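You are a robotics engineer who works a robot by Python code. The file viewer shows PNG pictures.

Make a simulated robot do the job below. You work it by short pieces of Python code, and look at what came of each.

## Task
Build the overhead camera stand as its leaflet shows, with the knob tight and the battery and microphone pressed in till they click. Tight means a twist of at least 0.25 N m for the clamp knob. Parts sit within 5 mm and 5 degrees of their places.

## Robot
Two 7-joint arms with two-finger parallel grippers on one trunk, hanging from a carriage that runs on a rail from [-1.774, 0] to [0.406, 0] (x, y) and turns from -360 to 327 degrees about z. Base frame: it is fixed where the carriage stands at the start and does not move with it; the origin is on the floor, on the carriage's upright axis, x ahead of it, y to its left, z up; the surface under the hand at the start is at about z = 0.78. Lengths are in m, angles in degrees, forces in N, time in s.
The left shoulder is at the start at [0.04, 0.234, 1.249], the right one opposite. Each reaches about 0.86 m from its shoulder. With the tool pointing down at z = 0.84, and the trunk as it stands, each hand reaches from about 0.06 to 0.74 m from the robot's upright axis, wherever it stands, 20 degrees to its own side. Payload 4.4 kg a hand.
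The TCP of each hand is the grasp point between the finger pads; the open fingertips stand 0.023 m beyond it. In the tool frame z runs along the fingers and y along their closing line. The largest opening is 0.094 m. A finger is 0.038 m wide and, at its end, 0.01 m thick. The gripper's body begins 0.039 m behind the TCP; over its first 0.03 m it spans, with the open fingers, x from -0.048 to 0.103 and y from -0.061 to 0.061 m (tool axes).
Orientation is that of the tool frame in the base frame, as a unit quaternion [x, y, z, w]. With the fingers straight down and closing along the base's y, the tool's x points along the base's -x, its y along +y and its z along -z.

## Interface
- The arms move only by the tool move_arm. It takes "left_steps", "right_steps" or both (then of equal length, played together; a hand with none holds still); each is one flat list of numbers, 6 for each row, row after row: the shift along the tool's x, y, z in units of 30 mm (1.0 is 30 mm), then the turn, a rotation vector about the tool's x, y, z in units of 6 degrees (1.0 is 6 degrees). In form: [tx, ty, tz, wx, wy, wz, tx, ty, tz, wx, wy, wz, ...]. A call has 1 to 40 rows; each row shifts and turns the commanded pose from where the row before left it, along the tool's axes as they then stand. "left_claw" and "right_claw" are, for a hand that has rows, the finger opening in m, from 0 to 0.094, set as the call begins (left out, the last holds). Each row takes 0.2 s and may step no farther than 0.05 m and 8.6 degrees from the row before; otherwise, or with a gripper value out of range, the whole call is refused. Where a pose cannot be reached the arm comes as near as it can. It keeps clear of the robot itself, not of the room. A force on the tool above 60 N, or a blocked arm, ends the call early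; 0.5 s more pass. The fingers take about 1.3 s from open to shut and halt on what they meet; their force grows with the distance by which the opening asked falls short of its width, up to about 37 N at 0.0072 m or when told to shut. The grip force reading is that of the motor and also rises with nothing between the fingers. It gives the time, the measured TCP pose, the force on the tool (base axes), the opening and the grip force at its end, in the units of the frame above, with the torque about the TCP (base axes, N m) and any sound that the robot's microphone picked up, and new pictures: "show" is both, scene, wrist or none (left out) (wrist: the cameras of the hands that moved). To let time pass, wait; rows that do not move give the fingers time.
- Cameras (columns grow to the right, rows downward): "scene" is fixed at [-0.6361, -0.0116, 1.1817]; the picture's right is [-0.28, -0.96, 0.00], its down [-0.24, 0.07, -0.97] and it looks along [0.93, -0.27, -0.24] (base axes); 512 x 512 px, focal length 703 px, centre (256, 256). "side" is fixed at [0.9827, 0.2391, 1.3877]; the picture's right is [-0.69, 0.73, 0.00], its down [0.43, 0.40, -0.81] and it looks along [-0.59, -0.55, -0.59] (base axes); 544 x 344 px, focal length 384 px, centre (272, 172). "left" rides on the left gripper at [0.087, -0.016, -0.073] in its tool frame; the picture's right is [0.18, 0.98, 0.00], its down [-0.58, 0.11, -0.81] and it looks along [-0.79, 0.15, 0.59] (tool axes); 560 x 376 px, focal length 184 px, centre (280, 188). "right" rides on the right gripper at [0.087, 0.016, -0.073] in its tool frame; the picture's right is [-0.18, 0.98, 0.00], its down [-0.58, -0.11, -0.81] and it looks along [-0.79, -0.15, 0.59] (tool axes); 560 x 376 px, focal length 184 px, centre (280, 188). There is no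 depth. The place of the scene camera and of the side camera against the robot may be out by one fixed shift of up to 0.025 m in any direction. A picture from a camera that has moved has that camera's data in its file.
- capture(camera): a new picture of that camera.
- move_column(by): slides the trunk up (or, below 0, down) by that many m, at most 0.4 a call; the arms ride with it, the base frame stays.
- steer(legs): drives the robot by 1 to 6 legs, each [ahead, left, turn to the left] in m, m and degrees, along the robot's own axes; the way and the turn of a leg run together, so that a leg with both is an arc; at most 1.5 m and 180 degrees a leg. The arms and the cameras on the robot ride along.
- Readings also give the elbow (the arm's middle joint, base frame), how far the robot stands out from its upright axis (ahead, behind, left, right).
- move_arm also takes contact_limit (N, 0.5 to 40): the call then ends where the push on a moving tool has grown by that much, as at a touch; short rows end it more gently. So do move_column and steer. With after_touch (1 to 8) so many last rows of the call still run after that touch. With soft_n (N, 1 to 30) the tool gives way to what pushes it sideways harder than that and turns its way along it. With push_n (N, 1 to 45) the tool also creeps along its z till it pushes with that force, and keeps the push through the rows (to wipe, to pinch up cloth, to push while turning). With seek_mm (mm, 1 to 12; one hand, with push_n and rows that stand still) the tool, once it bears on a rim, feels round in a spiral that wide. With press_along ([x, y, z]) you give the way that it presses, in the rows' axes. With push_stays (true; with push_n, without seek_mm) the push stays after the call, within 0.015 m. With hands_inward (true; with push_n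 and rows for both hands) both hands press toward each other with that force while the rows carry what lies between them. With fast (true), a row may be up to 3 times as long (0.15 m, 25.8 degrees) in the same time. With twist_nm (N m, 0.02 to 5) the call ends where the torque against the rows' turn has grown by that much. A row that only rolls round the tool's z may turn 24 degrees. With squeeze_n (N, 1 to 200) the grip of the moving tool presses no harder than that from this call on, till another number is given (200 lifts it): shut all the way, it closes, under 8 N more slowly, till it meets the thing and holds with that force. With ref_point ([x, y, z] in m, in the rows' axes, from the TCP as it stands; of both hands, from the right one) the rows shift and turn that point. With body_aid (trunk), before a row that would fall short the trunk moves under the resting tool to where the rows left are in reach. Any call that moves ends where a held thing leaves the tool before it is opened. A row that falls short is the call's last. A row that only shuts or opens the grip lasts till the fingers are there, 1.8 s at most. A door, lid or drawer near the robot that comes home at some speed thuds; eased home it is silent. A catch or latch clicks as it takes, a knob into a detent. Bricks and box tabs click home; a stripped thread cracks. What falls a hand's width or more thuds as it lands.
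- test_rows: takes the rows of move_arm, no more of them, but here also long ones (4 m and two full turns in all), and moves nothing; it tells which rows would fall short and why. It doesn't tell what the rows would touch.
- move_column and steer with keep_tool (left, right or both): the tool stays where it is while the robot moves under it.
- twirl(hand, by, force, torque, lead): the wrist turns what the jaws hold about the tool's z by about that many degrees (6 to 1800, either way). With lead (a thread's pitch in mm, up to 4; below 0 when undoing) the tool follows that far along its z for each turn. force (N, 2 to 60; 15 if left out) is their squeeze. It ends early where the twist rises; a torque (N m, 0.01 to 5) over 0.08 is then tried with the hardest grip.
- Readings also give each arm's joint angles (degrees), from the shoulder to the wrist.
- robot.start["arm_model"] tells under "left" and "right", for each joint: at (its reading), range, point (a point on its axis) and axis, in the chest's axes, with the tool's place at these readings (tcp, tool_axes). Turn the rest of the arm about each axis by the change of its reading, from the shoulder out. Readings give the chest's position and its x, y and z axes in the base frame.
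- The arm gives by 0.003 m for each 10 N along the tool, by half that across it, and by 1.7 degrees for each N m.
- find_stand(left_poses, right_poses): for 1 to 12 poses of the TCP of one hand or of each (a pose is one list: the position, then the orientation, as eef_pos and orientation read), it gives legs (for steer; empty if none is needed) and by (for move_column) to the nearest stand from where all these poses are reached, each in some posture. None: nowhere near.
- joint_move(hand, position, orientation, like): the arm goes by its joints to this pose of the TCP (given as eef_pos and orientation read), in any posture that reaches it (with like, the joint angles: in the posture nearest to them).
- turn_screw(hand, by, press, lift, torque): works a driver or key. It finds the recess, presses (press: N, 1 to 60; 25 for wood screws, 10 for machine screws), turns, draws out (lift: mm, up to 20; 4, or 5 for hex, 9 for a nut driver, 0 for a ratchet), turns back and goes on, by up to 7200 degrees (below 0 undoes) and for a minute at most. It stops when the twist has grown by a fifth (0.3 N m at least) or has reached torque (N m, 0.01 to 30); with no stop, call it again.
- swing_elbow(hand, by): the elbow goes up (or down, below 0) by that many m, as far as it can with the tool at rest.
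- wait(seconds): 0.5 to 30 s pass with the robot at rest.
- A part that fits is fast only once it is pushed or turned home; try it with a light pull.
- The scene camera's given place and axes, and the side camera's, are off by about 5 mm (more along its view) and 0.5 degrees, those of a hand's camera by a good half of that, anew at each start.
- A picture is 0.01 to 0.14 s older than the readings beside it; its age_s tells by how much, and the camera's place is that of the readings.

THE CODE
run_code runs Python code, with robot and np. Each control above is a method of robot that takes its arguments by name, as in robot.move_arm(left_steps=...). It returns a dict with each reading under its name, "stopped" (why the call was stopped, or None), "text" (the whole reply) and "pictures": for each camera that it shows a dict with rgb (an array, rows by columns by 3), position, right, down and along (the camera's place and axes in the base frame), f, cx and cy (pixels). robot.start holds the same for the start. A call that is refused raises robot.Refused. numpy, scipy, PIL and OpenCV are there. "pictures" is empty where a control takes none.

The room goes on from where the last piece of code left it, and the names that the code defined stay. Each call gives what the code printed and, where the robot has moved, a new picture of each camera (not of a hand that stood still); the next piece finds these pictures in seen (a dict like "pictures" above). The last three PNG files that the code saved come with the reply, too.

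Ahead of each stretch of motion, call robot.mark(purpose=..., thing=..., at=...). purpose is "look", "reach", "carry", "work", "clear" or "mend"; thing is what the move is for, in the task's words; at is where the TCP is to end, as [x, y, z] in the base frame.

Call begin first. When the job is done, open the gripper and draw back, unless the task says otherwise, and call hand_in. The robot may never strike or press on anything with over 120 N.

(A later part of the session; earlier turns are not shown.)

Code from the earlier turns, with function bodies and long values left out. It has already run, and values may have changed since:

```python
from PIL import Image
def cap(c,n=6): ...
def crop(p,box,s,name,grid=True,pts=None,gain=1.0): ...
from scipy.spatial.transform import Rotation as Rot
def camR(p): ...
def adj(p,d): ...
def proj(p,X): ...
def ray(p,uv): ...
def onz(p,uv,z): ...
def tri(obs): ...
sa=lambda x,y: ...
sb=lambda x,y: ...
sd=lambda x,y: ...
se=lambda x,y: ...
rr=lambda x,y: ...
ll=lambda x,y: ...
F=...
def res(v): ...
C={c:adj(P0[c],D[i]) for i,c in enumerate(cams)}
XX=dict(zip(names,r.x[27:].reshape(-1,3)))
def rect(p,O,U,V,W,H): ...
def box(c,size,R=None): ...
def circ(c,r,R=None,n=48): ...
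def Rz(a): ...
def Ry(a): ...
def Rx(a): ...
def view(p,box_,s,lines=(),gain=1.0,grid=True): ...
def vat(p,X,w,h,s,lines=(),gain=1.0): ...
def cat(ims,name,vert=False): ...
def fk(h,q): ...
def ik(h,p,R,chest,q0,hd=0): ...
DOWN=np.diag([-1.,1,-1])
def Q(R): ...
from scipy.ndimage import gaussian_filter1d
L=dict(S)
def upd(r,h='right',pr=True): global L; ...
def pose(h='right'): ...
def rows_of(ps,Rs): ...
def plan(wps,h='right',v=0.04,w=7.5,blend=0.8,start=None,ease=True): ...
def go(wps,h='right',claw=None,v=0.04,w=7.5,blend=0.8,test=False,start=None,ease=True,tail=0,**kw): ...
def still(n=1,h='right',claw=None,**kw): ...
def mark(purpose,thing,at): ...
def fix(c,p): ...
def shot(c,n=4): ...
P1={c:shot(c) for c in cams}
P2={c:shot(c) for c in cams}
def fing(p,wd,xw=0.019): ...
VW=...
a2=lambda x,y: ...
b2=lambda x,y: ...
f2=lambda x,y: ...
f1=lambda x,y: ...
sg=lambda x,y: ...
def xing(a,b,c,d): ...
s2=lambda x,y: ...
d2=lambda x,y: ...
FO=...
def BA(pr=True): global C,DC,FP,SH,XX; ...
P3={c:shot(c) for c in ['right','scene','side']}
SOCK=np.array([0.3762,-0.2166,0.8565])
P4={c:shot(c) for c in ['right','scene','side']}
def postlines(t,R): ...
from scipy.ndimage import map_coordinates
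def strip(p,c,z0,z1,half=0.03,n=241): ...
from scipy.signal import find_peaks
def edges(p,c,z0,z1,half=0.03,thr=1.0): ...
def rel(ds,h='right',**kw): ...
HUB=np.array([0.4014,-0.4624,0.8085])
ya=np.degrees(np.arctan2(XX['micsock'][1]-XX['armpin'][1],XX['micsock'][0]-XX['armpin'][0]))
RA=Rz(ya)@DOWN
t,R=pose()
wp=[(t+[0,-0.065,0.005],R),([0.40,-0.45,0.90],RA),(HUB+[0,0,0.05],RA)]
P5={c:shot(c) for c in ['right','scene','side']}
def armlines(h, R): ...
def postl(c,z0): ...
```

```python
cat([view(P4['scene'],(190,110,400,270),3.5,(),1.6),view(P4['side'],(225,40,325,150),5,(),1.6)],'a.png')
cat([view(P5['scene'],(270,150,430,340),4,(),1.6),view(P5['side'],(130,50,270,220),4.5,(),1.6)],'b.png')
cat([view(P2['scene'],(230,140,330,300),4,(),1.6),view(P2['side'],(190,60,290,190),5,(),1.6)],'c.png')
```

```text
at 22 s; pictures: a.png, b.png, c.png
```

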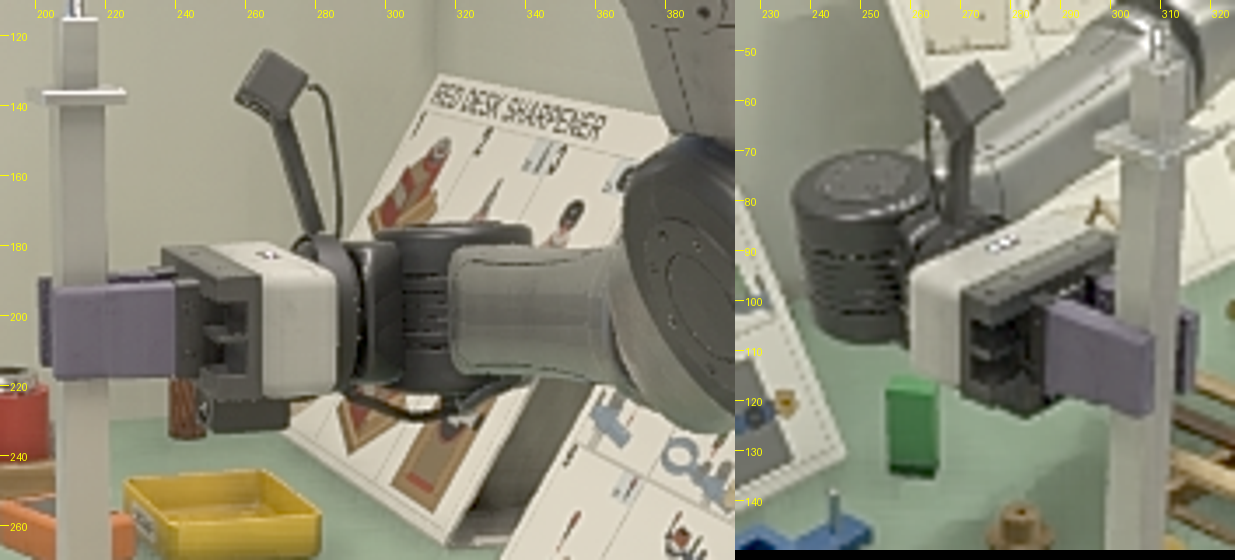

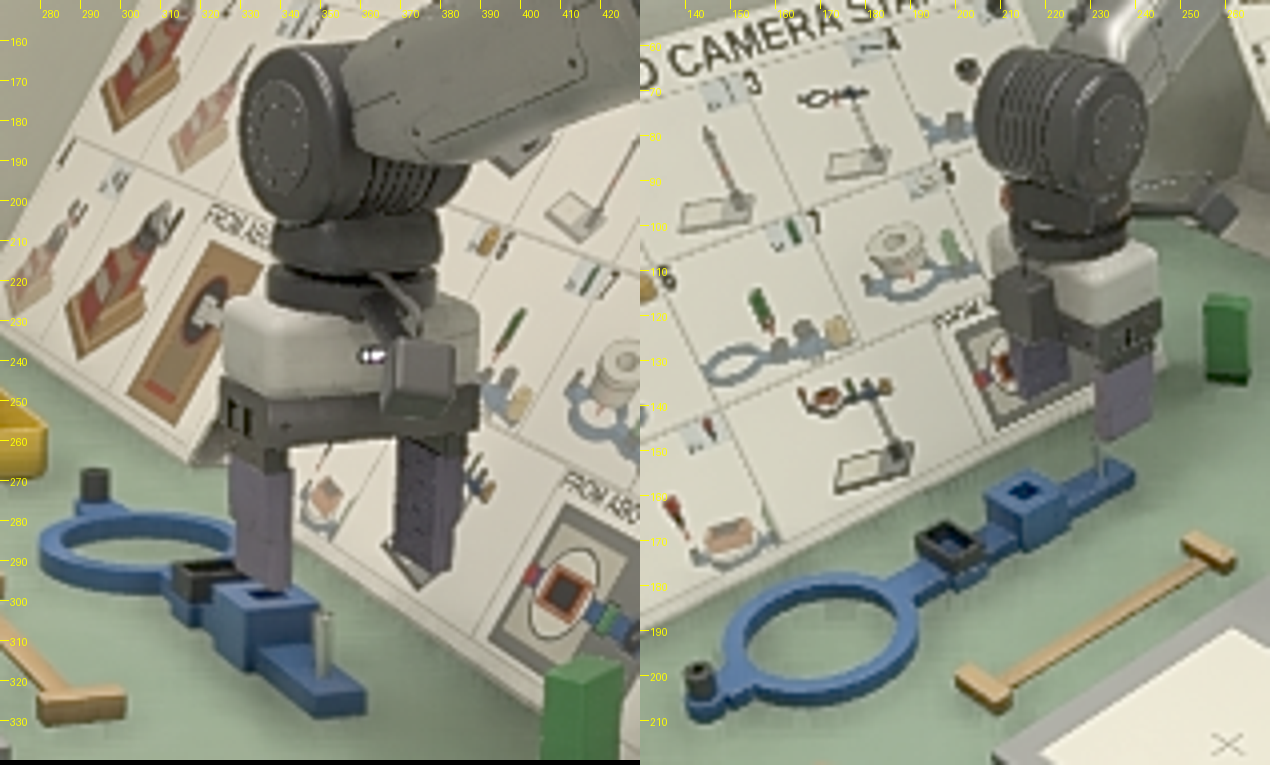

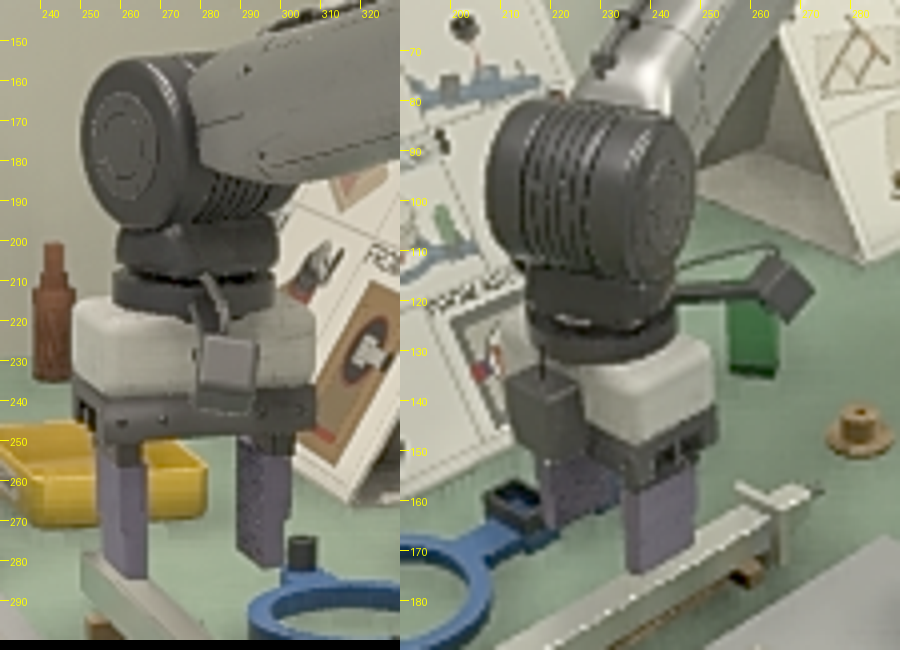

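```python
s5=lambda x,y:(P5['scene'],np.array([270+x/4,150+y/4]));d5=lambda x,y:(P5['side'],np.array([130+(x-640)/4.5,50+y/4.5]));r5=lambda x,y:(P5['right'],np.array([120+x/4,y/4]))
hole=tri([s5(264,593),d5(1024,492),r5(708,687)]);pin=tri([s5(322,616),r5(678,509)]);ms=tri([s5(94,470),d5(698,669)])
print(hole,pin,ms,onz(*r5(708,687),0.8085),onz(*r5(678,509),0.818))
print(tri([s5(264,593),d5(1024,492)]))
HUB=np.array([*hole[0][:2],0.8085]);ya=np.degrees(np.arctan2(ms[0][1]-pin[0][1],ms[0][0]-pin[0][0]));print(HUB,ya)
view(P5['right'],(220,60,380,230),6,armlines(HUB,Rz(ya)),1.4).save('a.png')
cat([view(P5['scene'],(270,255,370,335),6,armlines(HUB,Rz(ya)),1.4),view(P5['side'],(135,135,245,215),6,armlines(HUB,Rz(ya)),1.4)],'b.png')
d=np.abs(P5['side']['rgb'].astype(int)-P1['side']['rgb']).sum(2);d2_=np.abs(P5['scene']['rgb'].astype(int)-P1['scene']['rgb']).sum(2)
cat([Image.fromarray(np.clip(d*2,0,255).astype(np.uint8)),Image.fromarray(np.clip(d2_*2,0,255).astype(np.uint8))],'c.png')
```

```text
(array([ 0.4576, -0.4551,  0.8057]), np.float64(1.4030236715866522)) (array([ 0.3947, -0.456 ,  0.8162]), np.float64(1.6747529445689224)) (array([ 0.6836, -0.4515,  0.8062]), np.float64(0.17554130210453422)) [ 0.4527 -0.4554  0.8085] [ 0.393  -0.4563  0.818 ]
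(array([ 0.4604, -0.454 ,  0.8075]), np.float64(0.02244913170417817))
[ 0.4576 -0.4551  0.8085] 0.8850006750148588
at 22 s; pictures: a.png, b.png, c.png
```

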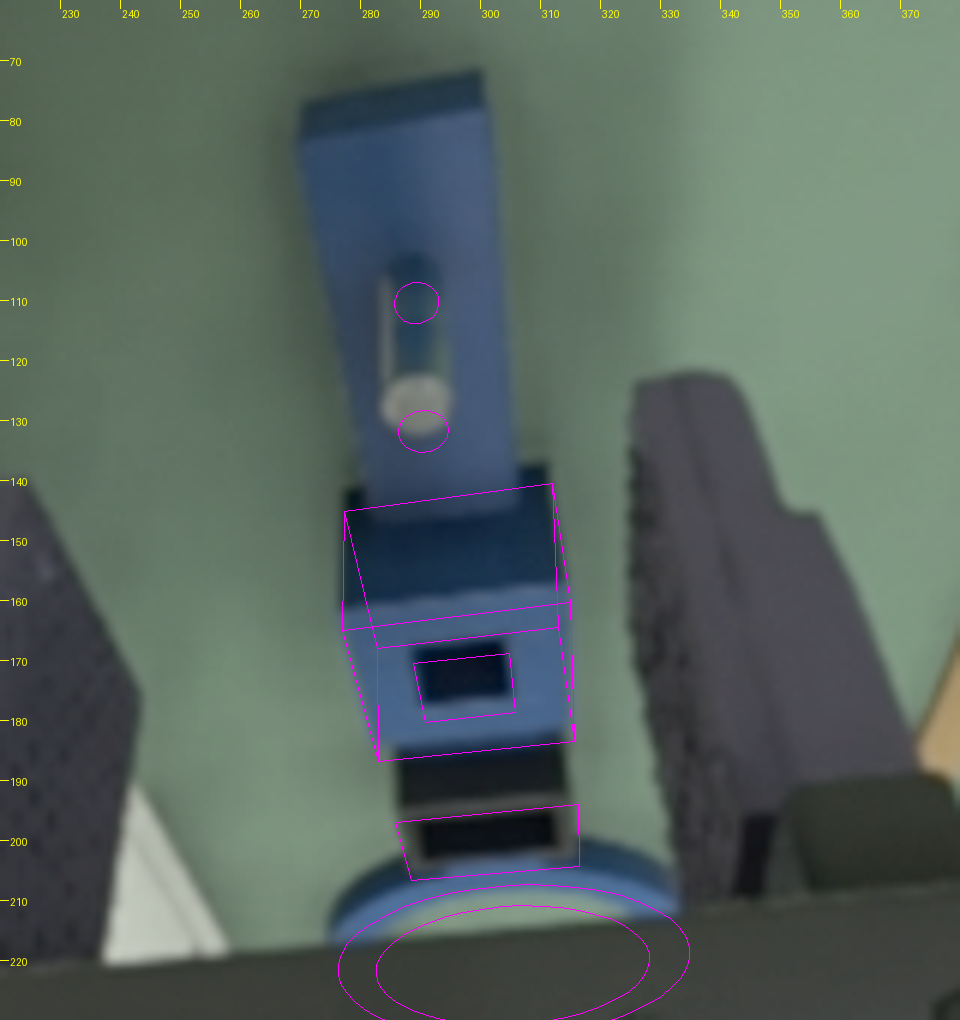

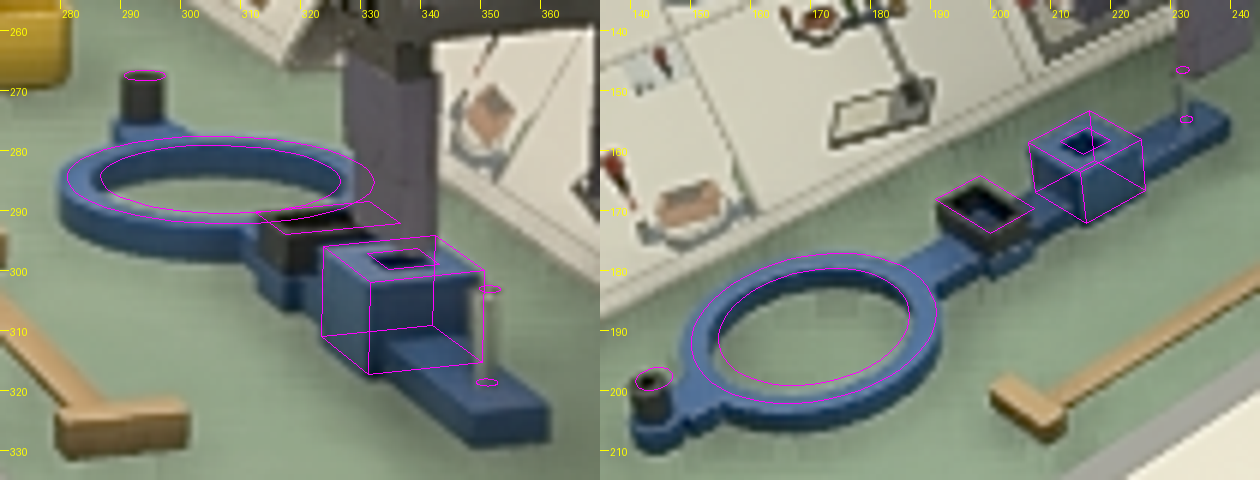

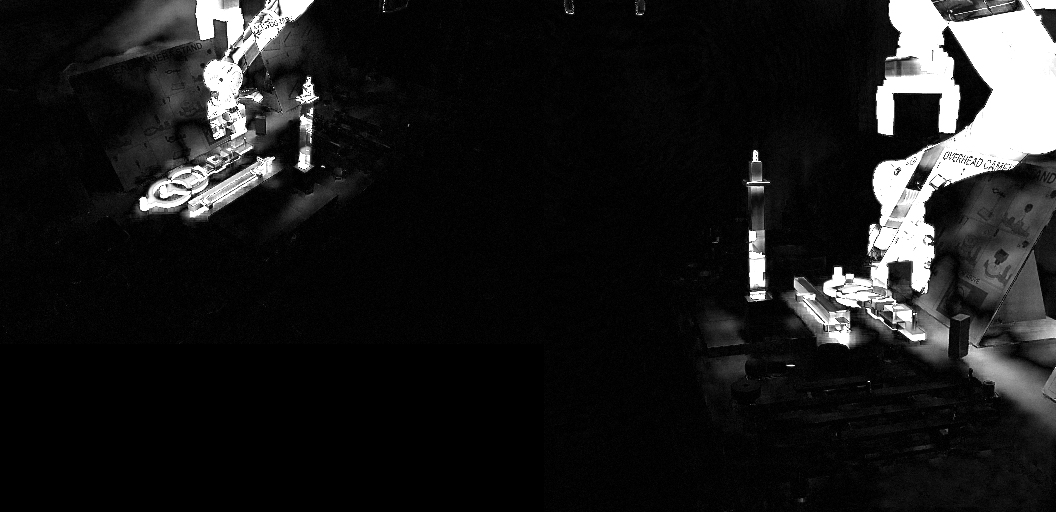

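```python
def fing(p,wd,xw=0.018):
    t,R=p['tcp'] if isinstance(p,dict) else p
    return box(t+R@[0,wd/2+0.0055,-0.0085],[2*xw,0.0097,0.062],R)+box(t+R@[0,-wd/2-0.0055,-0.0085],[2*xw,0.0097,0.062],R)
fl=fing(P5['right'],0.0616)
cat([vat(P5['scene'],pose()[0],70,70,10,fl,1.5),vat(P5['side'],pose()[0],60,70,10,fl,1.5)],'a.png')
fl=fing(P4['right'],0.0195)
cat([vat(P4['scene'],P4['right']['tcp'][0],70,70,10,fl,1.5),vat(P4['side'],P4['right']['tcp'][0],60,70,10,fl,1.5)],'b.png')
for P_ in (P1,P2,P3,P4,P5):
    p=P_['right'];t,R=p['tcp'];print(t,R.T@(p['raw']['position']-t),R.T@p['raw']['along'],R.T@p['raw']['right'])
print(robot.capture(camera='right')['text'])
```

```text
box [321, 243, 391, 313] s 10
box [198, 98, 258, 168] s 10
box [182, 167, 252, 237] s 10
box [275, 75, 335, 145] s 10
[ 0.3873 -0.4774  1.124 ] [ 0.0872  0.0158 -0.0743] [-0.7919 -0.148   0.5924] [-0.1864  0.9825 -0.0036]
[ 0.4802 -0.3537  0.8652] [ 0.0879  0.0174 -0.0756] [-0.7923 -0.1479  0.592 ] [-0.1849  0.9827 -0.0018]
[ 0.4818 -0.352   0.8102] [ 0.087   0.0188 -0.0741] [-0.7917 -0.1493  0.5924] [-0.1845  0.9828  0.0012]
[ 0.375  -0.2245  1.0045] [ 0.0884  0.0166 -0.0735] [-0.7915 -0.1479  0.593 ] [-0.1847  0.9828 -0.0012]
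[ 0.4008 -0.4642  0.8605] [ 0.0882  0.0159 -0.072 ] [-0.7924 -0.1493  0.5915] [-0.1845  0.9828  0.0009]
taken
at 22 s; pictures: a.png, b.png
```

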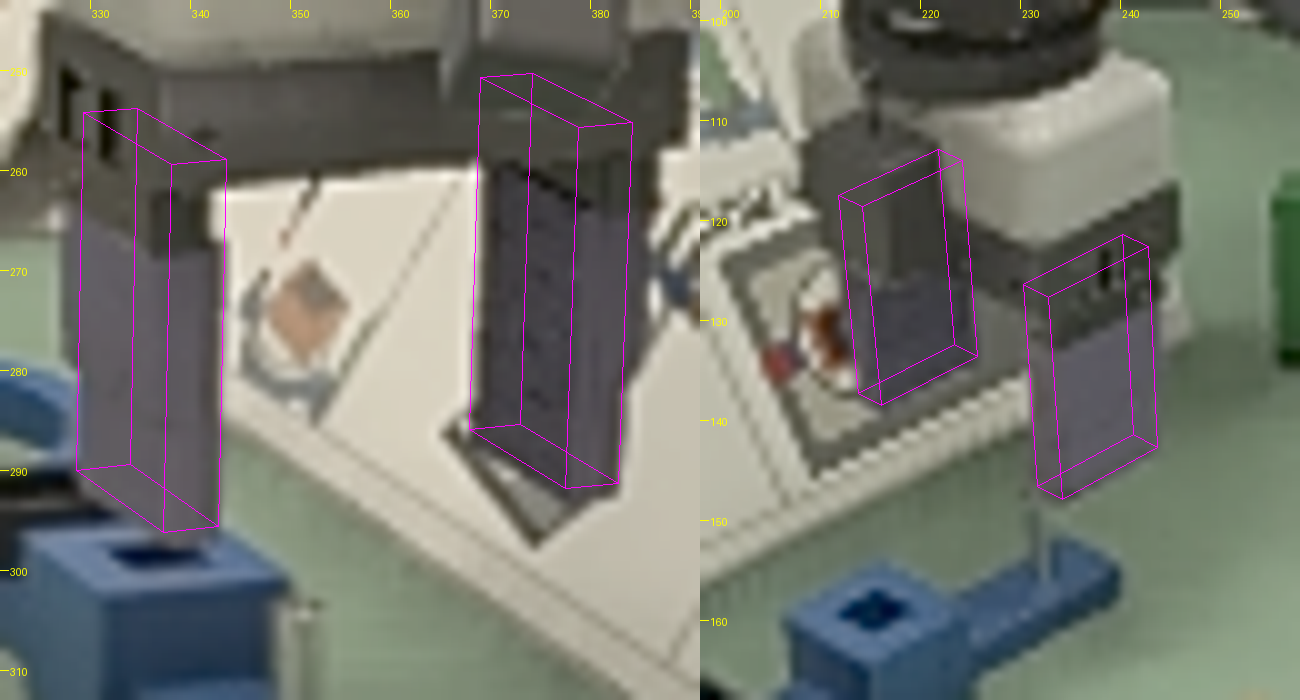

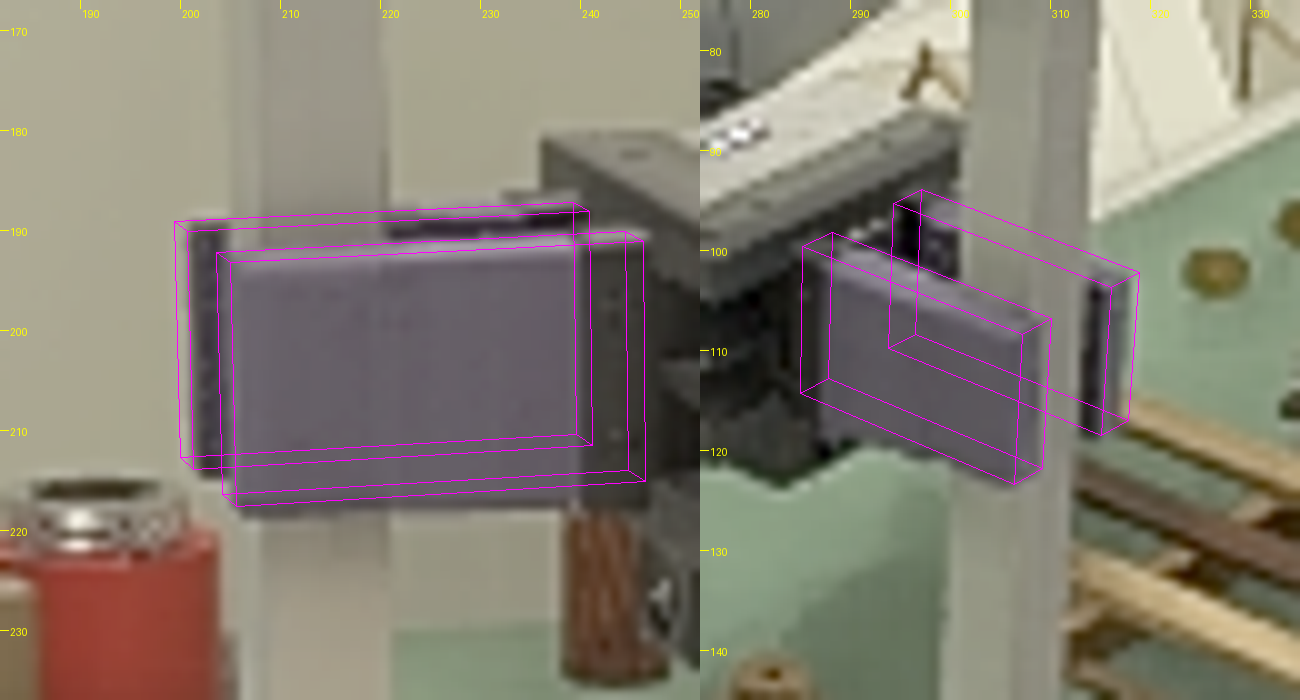

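```python
al=np.array([-0.7920,-0.1485,0.5922]);al/=np.linalg.norm(al);ri=np.array([-0.1843,0.9829,0]);ri-=al*(al@ri);ri/=np.linalg.norm(ri)
RCT=np.array([ri,np.cross(al,ri),al]).T;PCT=np.array([0.0872,0.0163,-0.0733])
def tcp_of(raw):
    R=camR(raw)@RCT.T;return raw['position']-R@PCT,R
def pose(h='right'):
    if h=='right': return tcp_of(robot.capture(camera='right')['pictures']['right'])
    return np.array(L[h+'_eef_pos']),Rot.from_quat(L[h+'_orientation']).as_matrix()
for P_ in (P1,P2,P3,P4,P5):
    p=P_['right'];o=p['tcp'][0];p['tcp']=tcp_of(p['raw']);print(o,p['tcp'][0],np.round(Q(p['tcp'][1]),4))
T1=P1['right']['tcp'];T2=P2['right']['tcp'];T4=P4['right']['tcp'];T5=P5['right']['tcp']
FO=[(o[0],T1 if o[0][0]=='r1' else T2,*o[2:]) for o in FO]
w5=0.0616/2;w4=0.0195/2
sx=lambda x,y:('scene',(321+x/10,243+y/10));dx=lambda x,y:('side',(198+(x-700)/10,98+y/10))
FO+=[(sx(618,494),T5,1,-w5,1),(sx(76,478),T5,-1,w5,1),(dx(1062,500),T5,-1,w5,1),(dx(1158,449),T5,1,w5,1)]
sx=lambda x,y:('scene',(182+x/10,167+y/10));dx=lambda x,y:('side',(275+(x-700)/10,75+y/10))
FO+=[(sx(241,517),T4,-1,-w4,1),(sx(236,268),T4,1,-w4,1),(dx(1010,487),T4,-1,w4,1),(dx(1018,337),T4,1,w4,1)]
VW['r5']=('right',P5['right']['raw'])
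q5=lambda x,y:('r5',(220+x/6,60+y/6));s5=lambda x,y:('scene',(270+x/4,150+y/4));d5=lambda x,y:('side',(130+(x-640)/4.5,50+y/4.5))
F['hole2']=[s5(264,593),d5(1024,492),q5(462,675)];F['pin2']=[s5(322,616),q5(416,404)];F['ms2']=[s5(94,470),d5(698,669)]
F['cross'].append(('r5',(501.5,183.3)))
BA()
```

```text
[ 0.3873 -0.4774  1.124 ] [ 0.3873 -0.4778  1.1249] [ 0.      1.     -0.0002  0.0002]
[ 0.4802 -0.3537  0.8652] [ 0.4795 -0.3525  0.8675] [-0.0007  1.     -0.0001 -0.0007]
[ 0.4818 -0.352   0.8102] [ 0.4819 -0.3496  0.811 ] [0.0021 1.     0.0014 0.0008]
[ 0.375  -0.2245  1.0045] [ 0.3754 -0.2246  1.0058] [-0.4993 -0.5004 -0.4994  0.5009]
[ 0.4008 -0.4642  0.8605] [ 0.3999 -0.4647  0.8593] [-0.0129  0.9999 -0.0025  0.0014]
[[-0.002   0.0005 -0.0039]
 [-0.0021 -0.0003 -0.0008]
 [ 0.0028 -0.0004 -0.0026]
 [ 0.0003 -0.0014  0.0011]] [[-0.1168 -0.1586  0.4319]
 [-0.029  -0.1067 -0.0119]
 [ 0.0301  0.1641  0.212 ]
 [-0.2948  0.2936  0.1321]] [-0.0045  0.0133  0.0067] [0.0181 0.0093 0.0225 0.001 ]
paper++ [ 0.596  -0.1495  0.7985] [[-0.4, -0.0], [-0.0, 0.2], [0.0, 0.1], [-0.2, -0.3], [-0.1, 0.3]]
paper+- [ 0.596  -0.2802  0.7978] [[-0.3, -0.1], [-0.3, 0.1], [-0.0, -0.1], [-0.1, -0.1]]
paper-- [ 0.4573 -0.28    0.7982] [[0.0, 0.3], [0.1, -0.2], [0.1, -0.3], [-0.1, 0.8]]
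paper-+ [ 0.4574 -0.1501  0.7987] [[0.0, 0.0], [-0.0, 0.0], [0.0, 0.0]]
cross [ 0.5267 -0.2145  0.7979] [[0.2, 0.1], [0.1, 0.3], [-0.0, -0.1], [-0.3, 0.3], [0.7, 0.4]]
base-- [ 0.3411 -0.2997  0.7966] [[-0.1, 0.1], [-0.1, -0.2]]
base-+ [ 0.3435 -0.1302  0.7969] [[0.1, -0.1], [0.2, 0.2]]
base++ [ 0.6114 -0.1302  0.7968] [[-0.0, -0.0], [-0.1, 0.1], [0.1, -0.3]]
base+- [ 0.6108 -0.2989  0.7966] [[0.5, 0.1], [0.2, -0.5], [0.3, 0.2]]
sock++ [ 0.3961 -0.1963  0.8582] [[0.2, -0.2], [0.3, 0.6]]
sock+- [ 0.3953 -0.2349  0.8577] [[-0.0, 0.0], [-0.1, -0.1]]
sock-- [ 0.3557 -0.2346  0.8587] [[-0.2, 0.2], [-0.2, -0.4]]
sock-+ [ 0.3566 -0.1962  0.8593] [[0.1, -0.1], [0.2, 0.2]]
ring [ 0.7467 -0.1727  0.8183] [[0.2, 0.3], [0.1, -0.2], [0.2, 0.6]]
cam [ 0.7247 -0.283   0.8358] [[0.1, 0.3], [0.0, -0.3], [0.1, 0.2]]
knob [ 0.1862 -0.1556  0.8025] [[0.1, -0.1], [0.2, 0.2]]
mictip [ 0.262  -0.2429  0.7863] [[-0.1, 0.1], [-0.1, -0.2]]
michead [ 0.2589 -0.1854  0.7942] [[0.1, -0.0], [0.1, 0.1]]
weight [ 0.2561 -0.2981  0.8098] [[0.0, -0.0], [0.0, 0.0]]
armhole [ 0.4007 -0.4624  0.8095] [[-0.2, -0.3], [-0.1, 0.0], [-0.4, -0.1], [0.1, -0.1]]
armpin [ 0.3401 -0.4646  0.8187] [[-0.1, 0.1], [-0.1, -0.2]]
micsock [ 0.6246 -0.4565  0.8073] [[0.2, 0.1], [0.2, 0.2], [0.2, 0.4], [-0.1, 0.0]]
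batsock [ 0.4587 -0.4606  0.805 ] [[0.1, -0.0], [0.0, 0.2], [0.3, 1.5], [-0.3, -0.4]]
batt [ 0.2453 -0.4936  0.8409] [[-0.0, 0.1], [-0.1, -0.1]]
bush [ 0.2603 -0.3912  0.7995] [[-0.0, 0.0], [-0.1, -0.1]]
stud [ 0.3368 -0.3499  0.8041] [[-0.2, 0.2], [-0.2, -0.7]]
postend- [ 0.6212 -0.36    0.8112] [[-0.1, -0.0], [-0.4, -0.1], [-0.0, 0.2], [-0.1, -0.1], [0.6, -0.5]]
postend+ [ 0.6215 -0.3407  0.8116] [[-0.4, -0.2], [-0.3, -0.0], [-0.2, -0.1], [-0.1, -0.1], [0.2, -0.6]]
leafcorner [ 0.6872 -0.5338  0.7837] [[-0.1, -0.2], [-0.5, 0.0], [0.1, -0.2]]
hub++ [ 0.4186 -0.4439  0.8099] [[-0.2, -0.0], [-0.0, 0.9], [-0.1, -0.1]]
hub+- [ 0.4191 -0.4795  0.8096] [[0.3, -0.6], [-0.4, -0.1], [0.2, -0.5]]
hub++b [ 0.4181 -0.4437  0.7809] [[-0.1, 0.2], [0.3, 0.2]]
bs++ [ 0.4707 -0.4412  0.8055] [[-0.2, 0.2], [0.2, 0.2]]
bs+- [ 0.472  -0.4788  0.8047] [[0.2, -0.2], [-0.2, -0.3]]
bs-- [ 0.4476 -0.4795  0.8051] [[0.0, 0.2], [0.0, -0.5], [-0.0, 0.3]]
bs-+ [ 0.4458 -0.4419  0.8059] [[-0.3, 0.6], [0.8, 0.0], [-0.1, 0.3]]
hole2 [ 0.4592 -0.4547  0.8077] [[0.5, 0.5], [0.1, -0.0], [0.6, 1.8]]
pin2 [ 0.3938 -0.4556  0.8182] [[1.5, 0.1], [0.6, 0.2]]
ms2 [ 0.6838 -0.4513  0.8072] [[0.1, -0.1], [0.1, 0.1]]
[[-0.0, -0.4], [0.2, 0.1], [0.5, -0.2], [-0.1, -0.2], [-0.0, -0.0], [-0.6, -0.1], [-0.8, -1.1], [-0.2, -0.2], [0.0, -0.1], [-0.4, -0.4], [-0.3, -0.6], [-0.1, -0.5], [-0.3, -0.4], [0.0, 0.1], [0.2, -0.3], [0.1, 0.2], [0.5, 0.6], [-0.1, 0.5], [-0.1, 0.3], [0.0, -0.3], [-0.1, 0.2], [-0.2, 0.0], [-0.1, -0.1]]
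at 22 s; pictures: none, as the robot has not moved
```

```python
SOCK=np.mean([XX[k] for k in('sock++','sock+-','sock--','sock-+')],0);print(SOCK)
HUB=np.array([0.459,-0.4545,0.809]);ya=0.8;RA=Rz(ya)@DOWN
mark('reach','arm',HUB)
go([(HUB+[-0.003,0,0.035],RA),(HUB+[0,0,0.0005],RA)],v=0.025,blend=0.5,tail=1)
P6={c:shot(c) for c in ['right','scene','side']}
print(pose()[0])
view(P6['right'],(160,0,420,230),5,armlines(HUB,Rz(ya)),1.4).save('a.png')
fl=fing(P6['right'],0.0616)+armlines(HUB,Rz(ya))
cat([vat(P6['scene'],pose()[0],70,70,10,fl,1.5),vat(P6['side'],pose()[0],60,70,10,fl,1.5)],'b.png')
```

```text
[ 0.3759 -0.2155  0.8585]
t: 23.7
right_eef_pos: [0.4581, -0.4553, 0.809]
right_orientation: [-0.008, 1.0, 0.0, -0.001]
right_force: [-0.5, -0.2, 0.2]
right_ft_torque: [0.0, -0.04, -0.02]
right_grip_width: 0.0616
right_gripper_force: 0.1
right_joint angles: [20.7, 35.7, -33.1, 54.5, 46.5, -63.8, 0.5]
right_elbow: [0.1755, -0.4384, 1.1352]
right joints allow a turn about the tool's z of: [230.0, -180.0]
chest position: [0.0002, 0.001, 1.4191]
--
[ 0.4585 -0.4531  0.8105]
box [301, 262, 371, 332] s 10
box [186, 124, 246, 194] s 10
at 24 s; pictures: scene, right, side, a.png, b.png
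```

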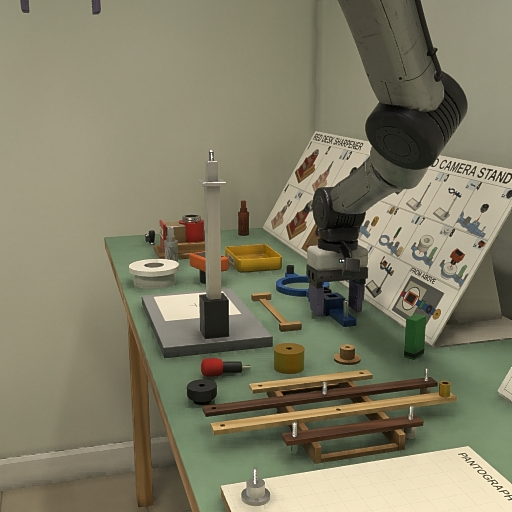

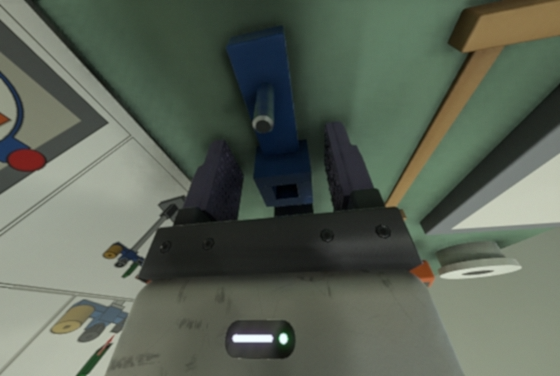

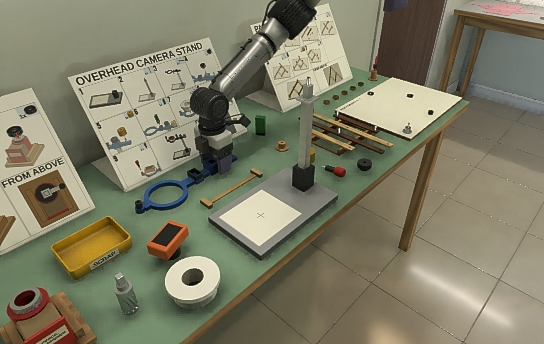

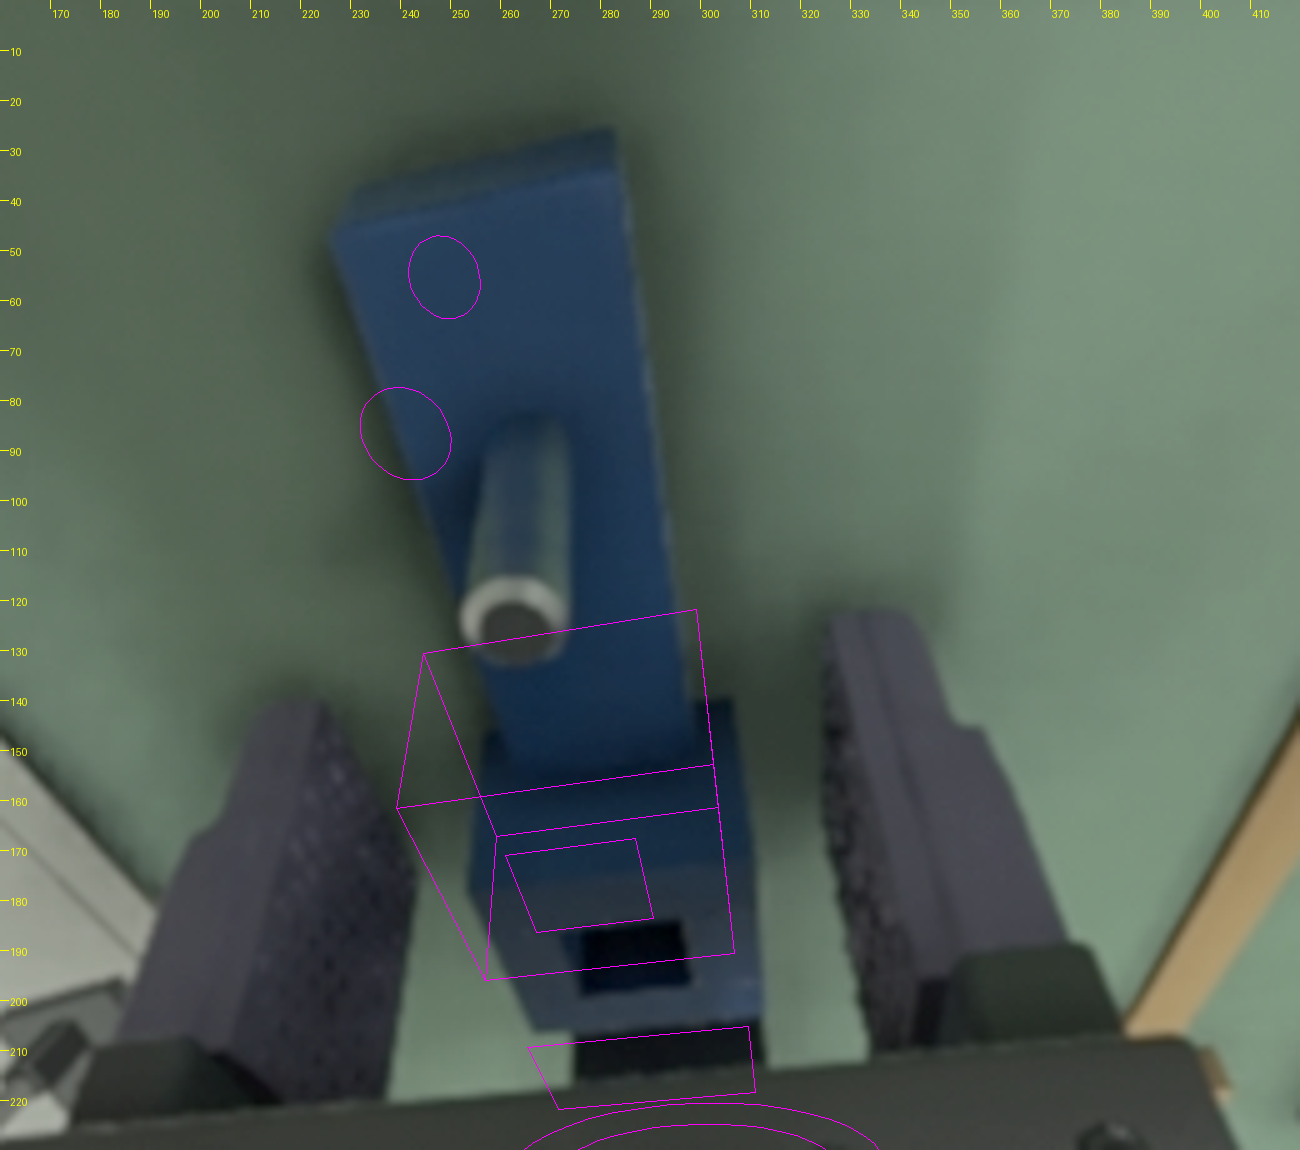

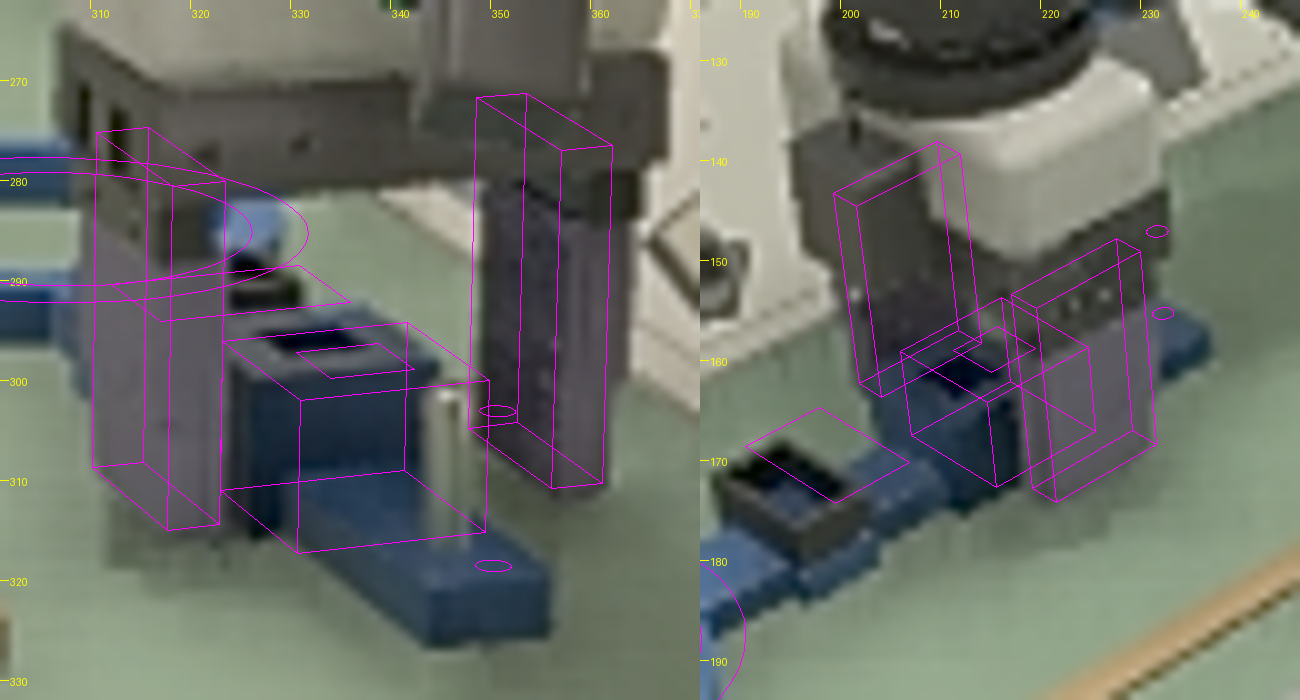

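```python
for k in('hole2','pin2','ms2'):F.pop(k)
BA(False)
SOCK=np.mean([XX[k] for k in('sock++','sock+-','sock--','sock-+')],0);print(SOCK,XX['armhole'],XX['hub++b'])
import time;time.sleep(0.5)
P7={c:shot(c) for c in ['right','scene','side']}
print(np.abs(P7['right']['rgb'].astype(int)-P6['right']['rgb'])[20:210,220:320].mean(),np.abs(P7['right']['rgb'].astype(int)-P6['right']['rgb'])[20:210,220:320].max())
p=P7['right'];q=lambda x,y:(160+x/5,y/5);zt=XX['armhole'][2]
t,R=pose();print(t)
for n,uv,z in [('hole',q(630,958),zt),('tail-',q(330,235),zt-0.018),('tail+',q(620,167),zt-0.018),('pin',q(516,630),zt+0.010),('hub+-',q(536,1033),zt),('hub++',q(763,1017),zt),('hub--b',q(483,733),zt-0.028),('hub-+b',q(733,698),zt-0.028)]:
    print(n,onz(p,uv,z))
print(onz(P7['side'],(139.5,202.5),zt-0.002))
view(p,(160,0,420,230),5,(),1.8).save('a.png')
```

```text
[[-0.0025  0.     -0.0019]
 [-0.0012 -0.0007  0.    ]
 [ 0.0023 -0.0007 -0.0025]
 [ 0.0002 -0.0014  0.0013]] [[-0.1285 -0.1589  0.3999]
 [-0.0255 -0.1128 -0.0101]
 [ 0.0374  0.183   0.1984]
 [-0.2984  0.3238  0.1261]] [-0.0037  0.0126  0.0064] [0.0181 0.0093 0.0223 0.0009]
[ 0.3761 -0.2157  0.8587] [ 0.4009 -0.4621  0.8098] [ 0.4183 -0.4435  0.7813]
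2.004701754385965 6
[ 0.4585 -0.4531  0.8105]
hole [ 0.474  -0.4508  0.8098]
tail- [ 0.3939 -0.4636  0.7918]
tail+ [ 0.3936 -0.4397  0.7918]
pin [ 0.4137 -0.4515  0.8198]
hub+- [ 0.4915 -0.468   0.8098]
hub++ [ 0.4929 -0.4331  0.8098]
hub--b [ 0.4551 -0.4684  0.7818]
hub-+b [ 0.455  -0.4332  0.7818]
[ 0.6965 -0.445   0.8078]
at 24 s; pictures: a.png
```

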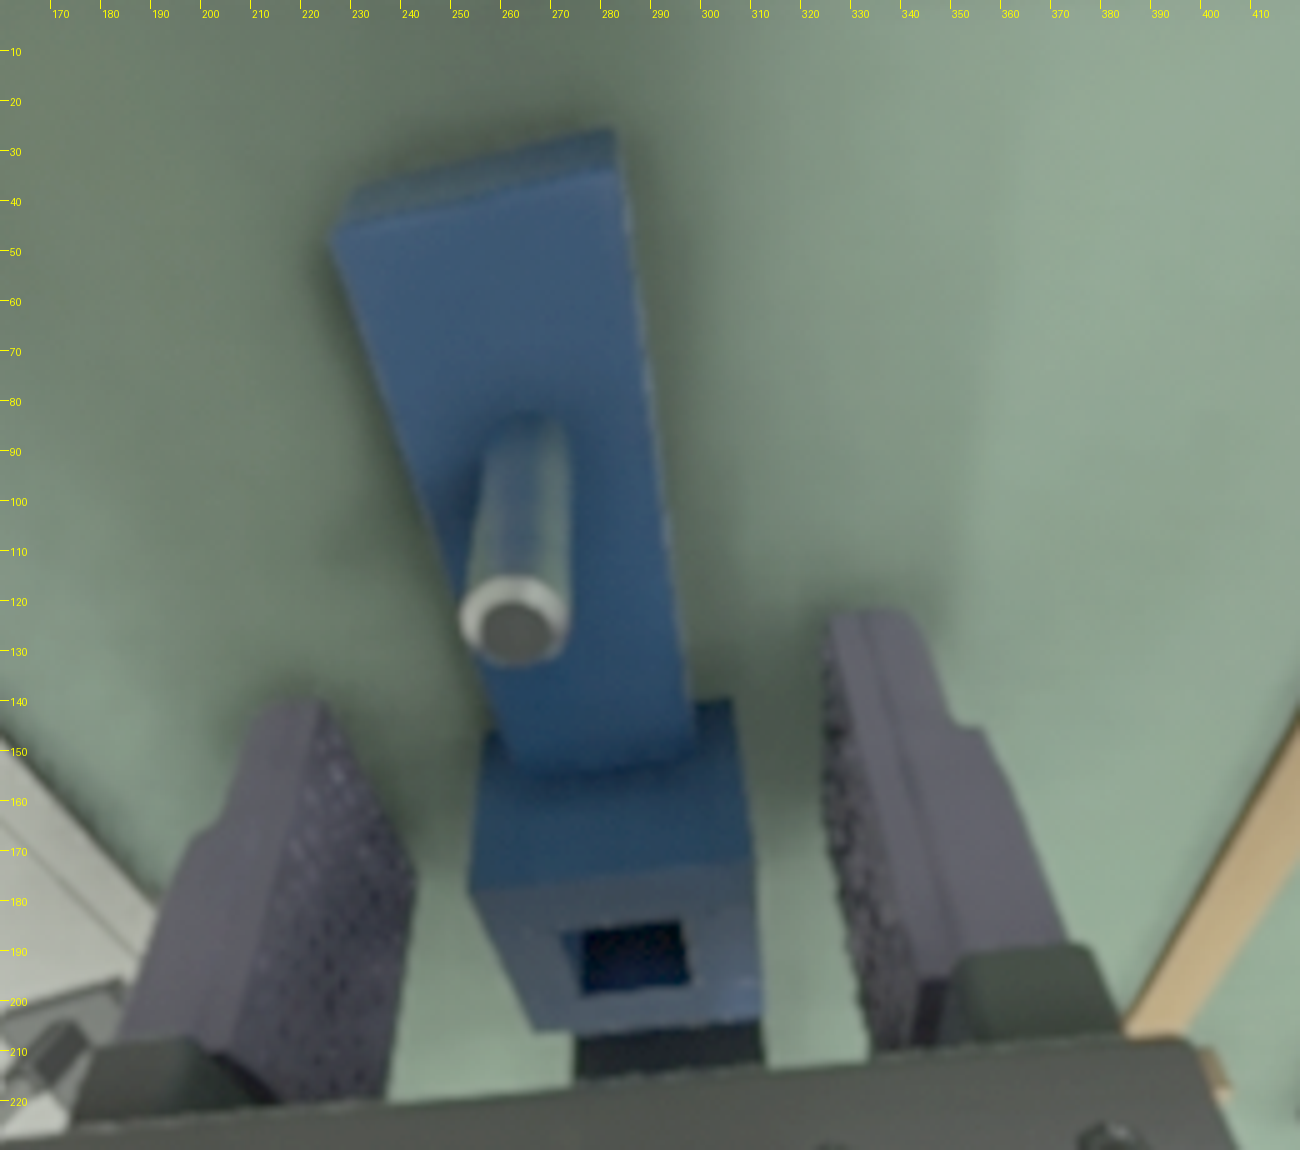

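```python
HUB=np.array([0.4738,-0.4507,0.8098])
mark('reach','arm',HUB)
rel([[0.008,0.0012,-0.0005],[0.0075,0.0012,-0.0005]],claw=0.05)
still(1,claw=0.0)
P8={c:shot(c) for c in ['right','scene','side']}
print(pose())
view(P8['right'],(160,0,420,230),5,armlines(HUB,Rz(0.8)),1.8).save('a.png')
```

```text
t: 24.7
right_eef_pos: [0.4736, -0.4518, 0.8086]
right_orientation: [-0.008, 1.0, 0.0, -0.001]
right_force: [0.4, 0.3, -0.2]
right_ft_torque: [-0.04, 0.01, -0.01]
right_grip_width: 0.0497
right_gripper_force: 0.1
right_joint angles: [23.6, 33.8, -33.5, 50.3, 46.2, -63.6, -1.0]
right_elbow: [0.1907, -0.4301, 1.1385]
right joints allow a turn about the tool's z of: [220.0, -180.0]
chest position: [0.0002, 0.0009, 1.4191]
--
t: 25.7
right_eef_pos: [0.4737, -0.452, 0.8086]
right_orientation: [-0.007, 1.0, 0.0, -0.001]
right_force: [-0.2, 0.0, -0.1]
right_mean force: [-0.04, -0.05, -0.01]
right_ft_torque: [-0.02, 0.04, -0.03]
right_grip_width: 0.0359
right_gripper_force: 36.8
right_joint angles: [23.6, 33.8, -33.5, 50.3, 46.2, -63.6, -1.0]
right_elbow: [0.1907, -0.4301, 1.1385]
right joints allow a turn about the tool's z of: [220.0, -180.0]
chest position: [0.0002, 0.0009, 1.4191]
--
(array([ 0.4735, -0.4493,  0.8109]), array([[-0.9999, -0.0137,  0.0004],
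       [-0.0137,  0.9999, -0.0002],
       [-0.0004, -0.0002, -1.    ]]))
at 26 s; pictures: scene, right, side, a.png
```

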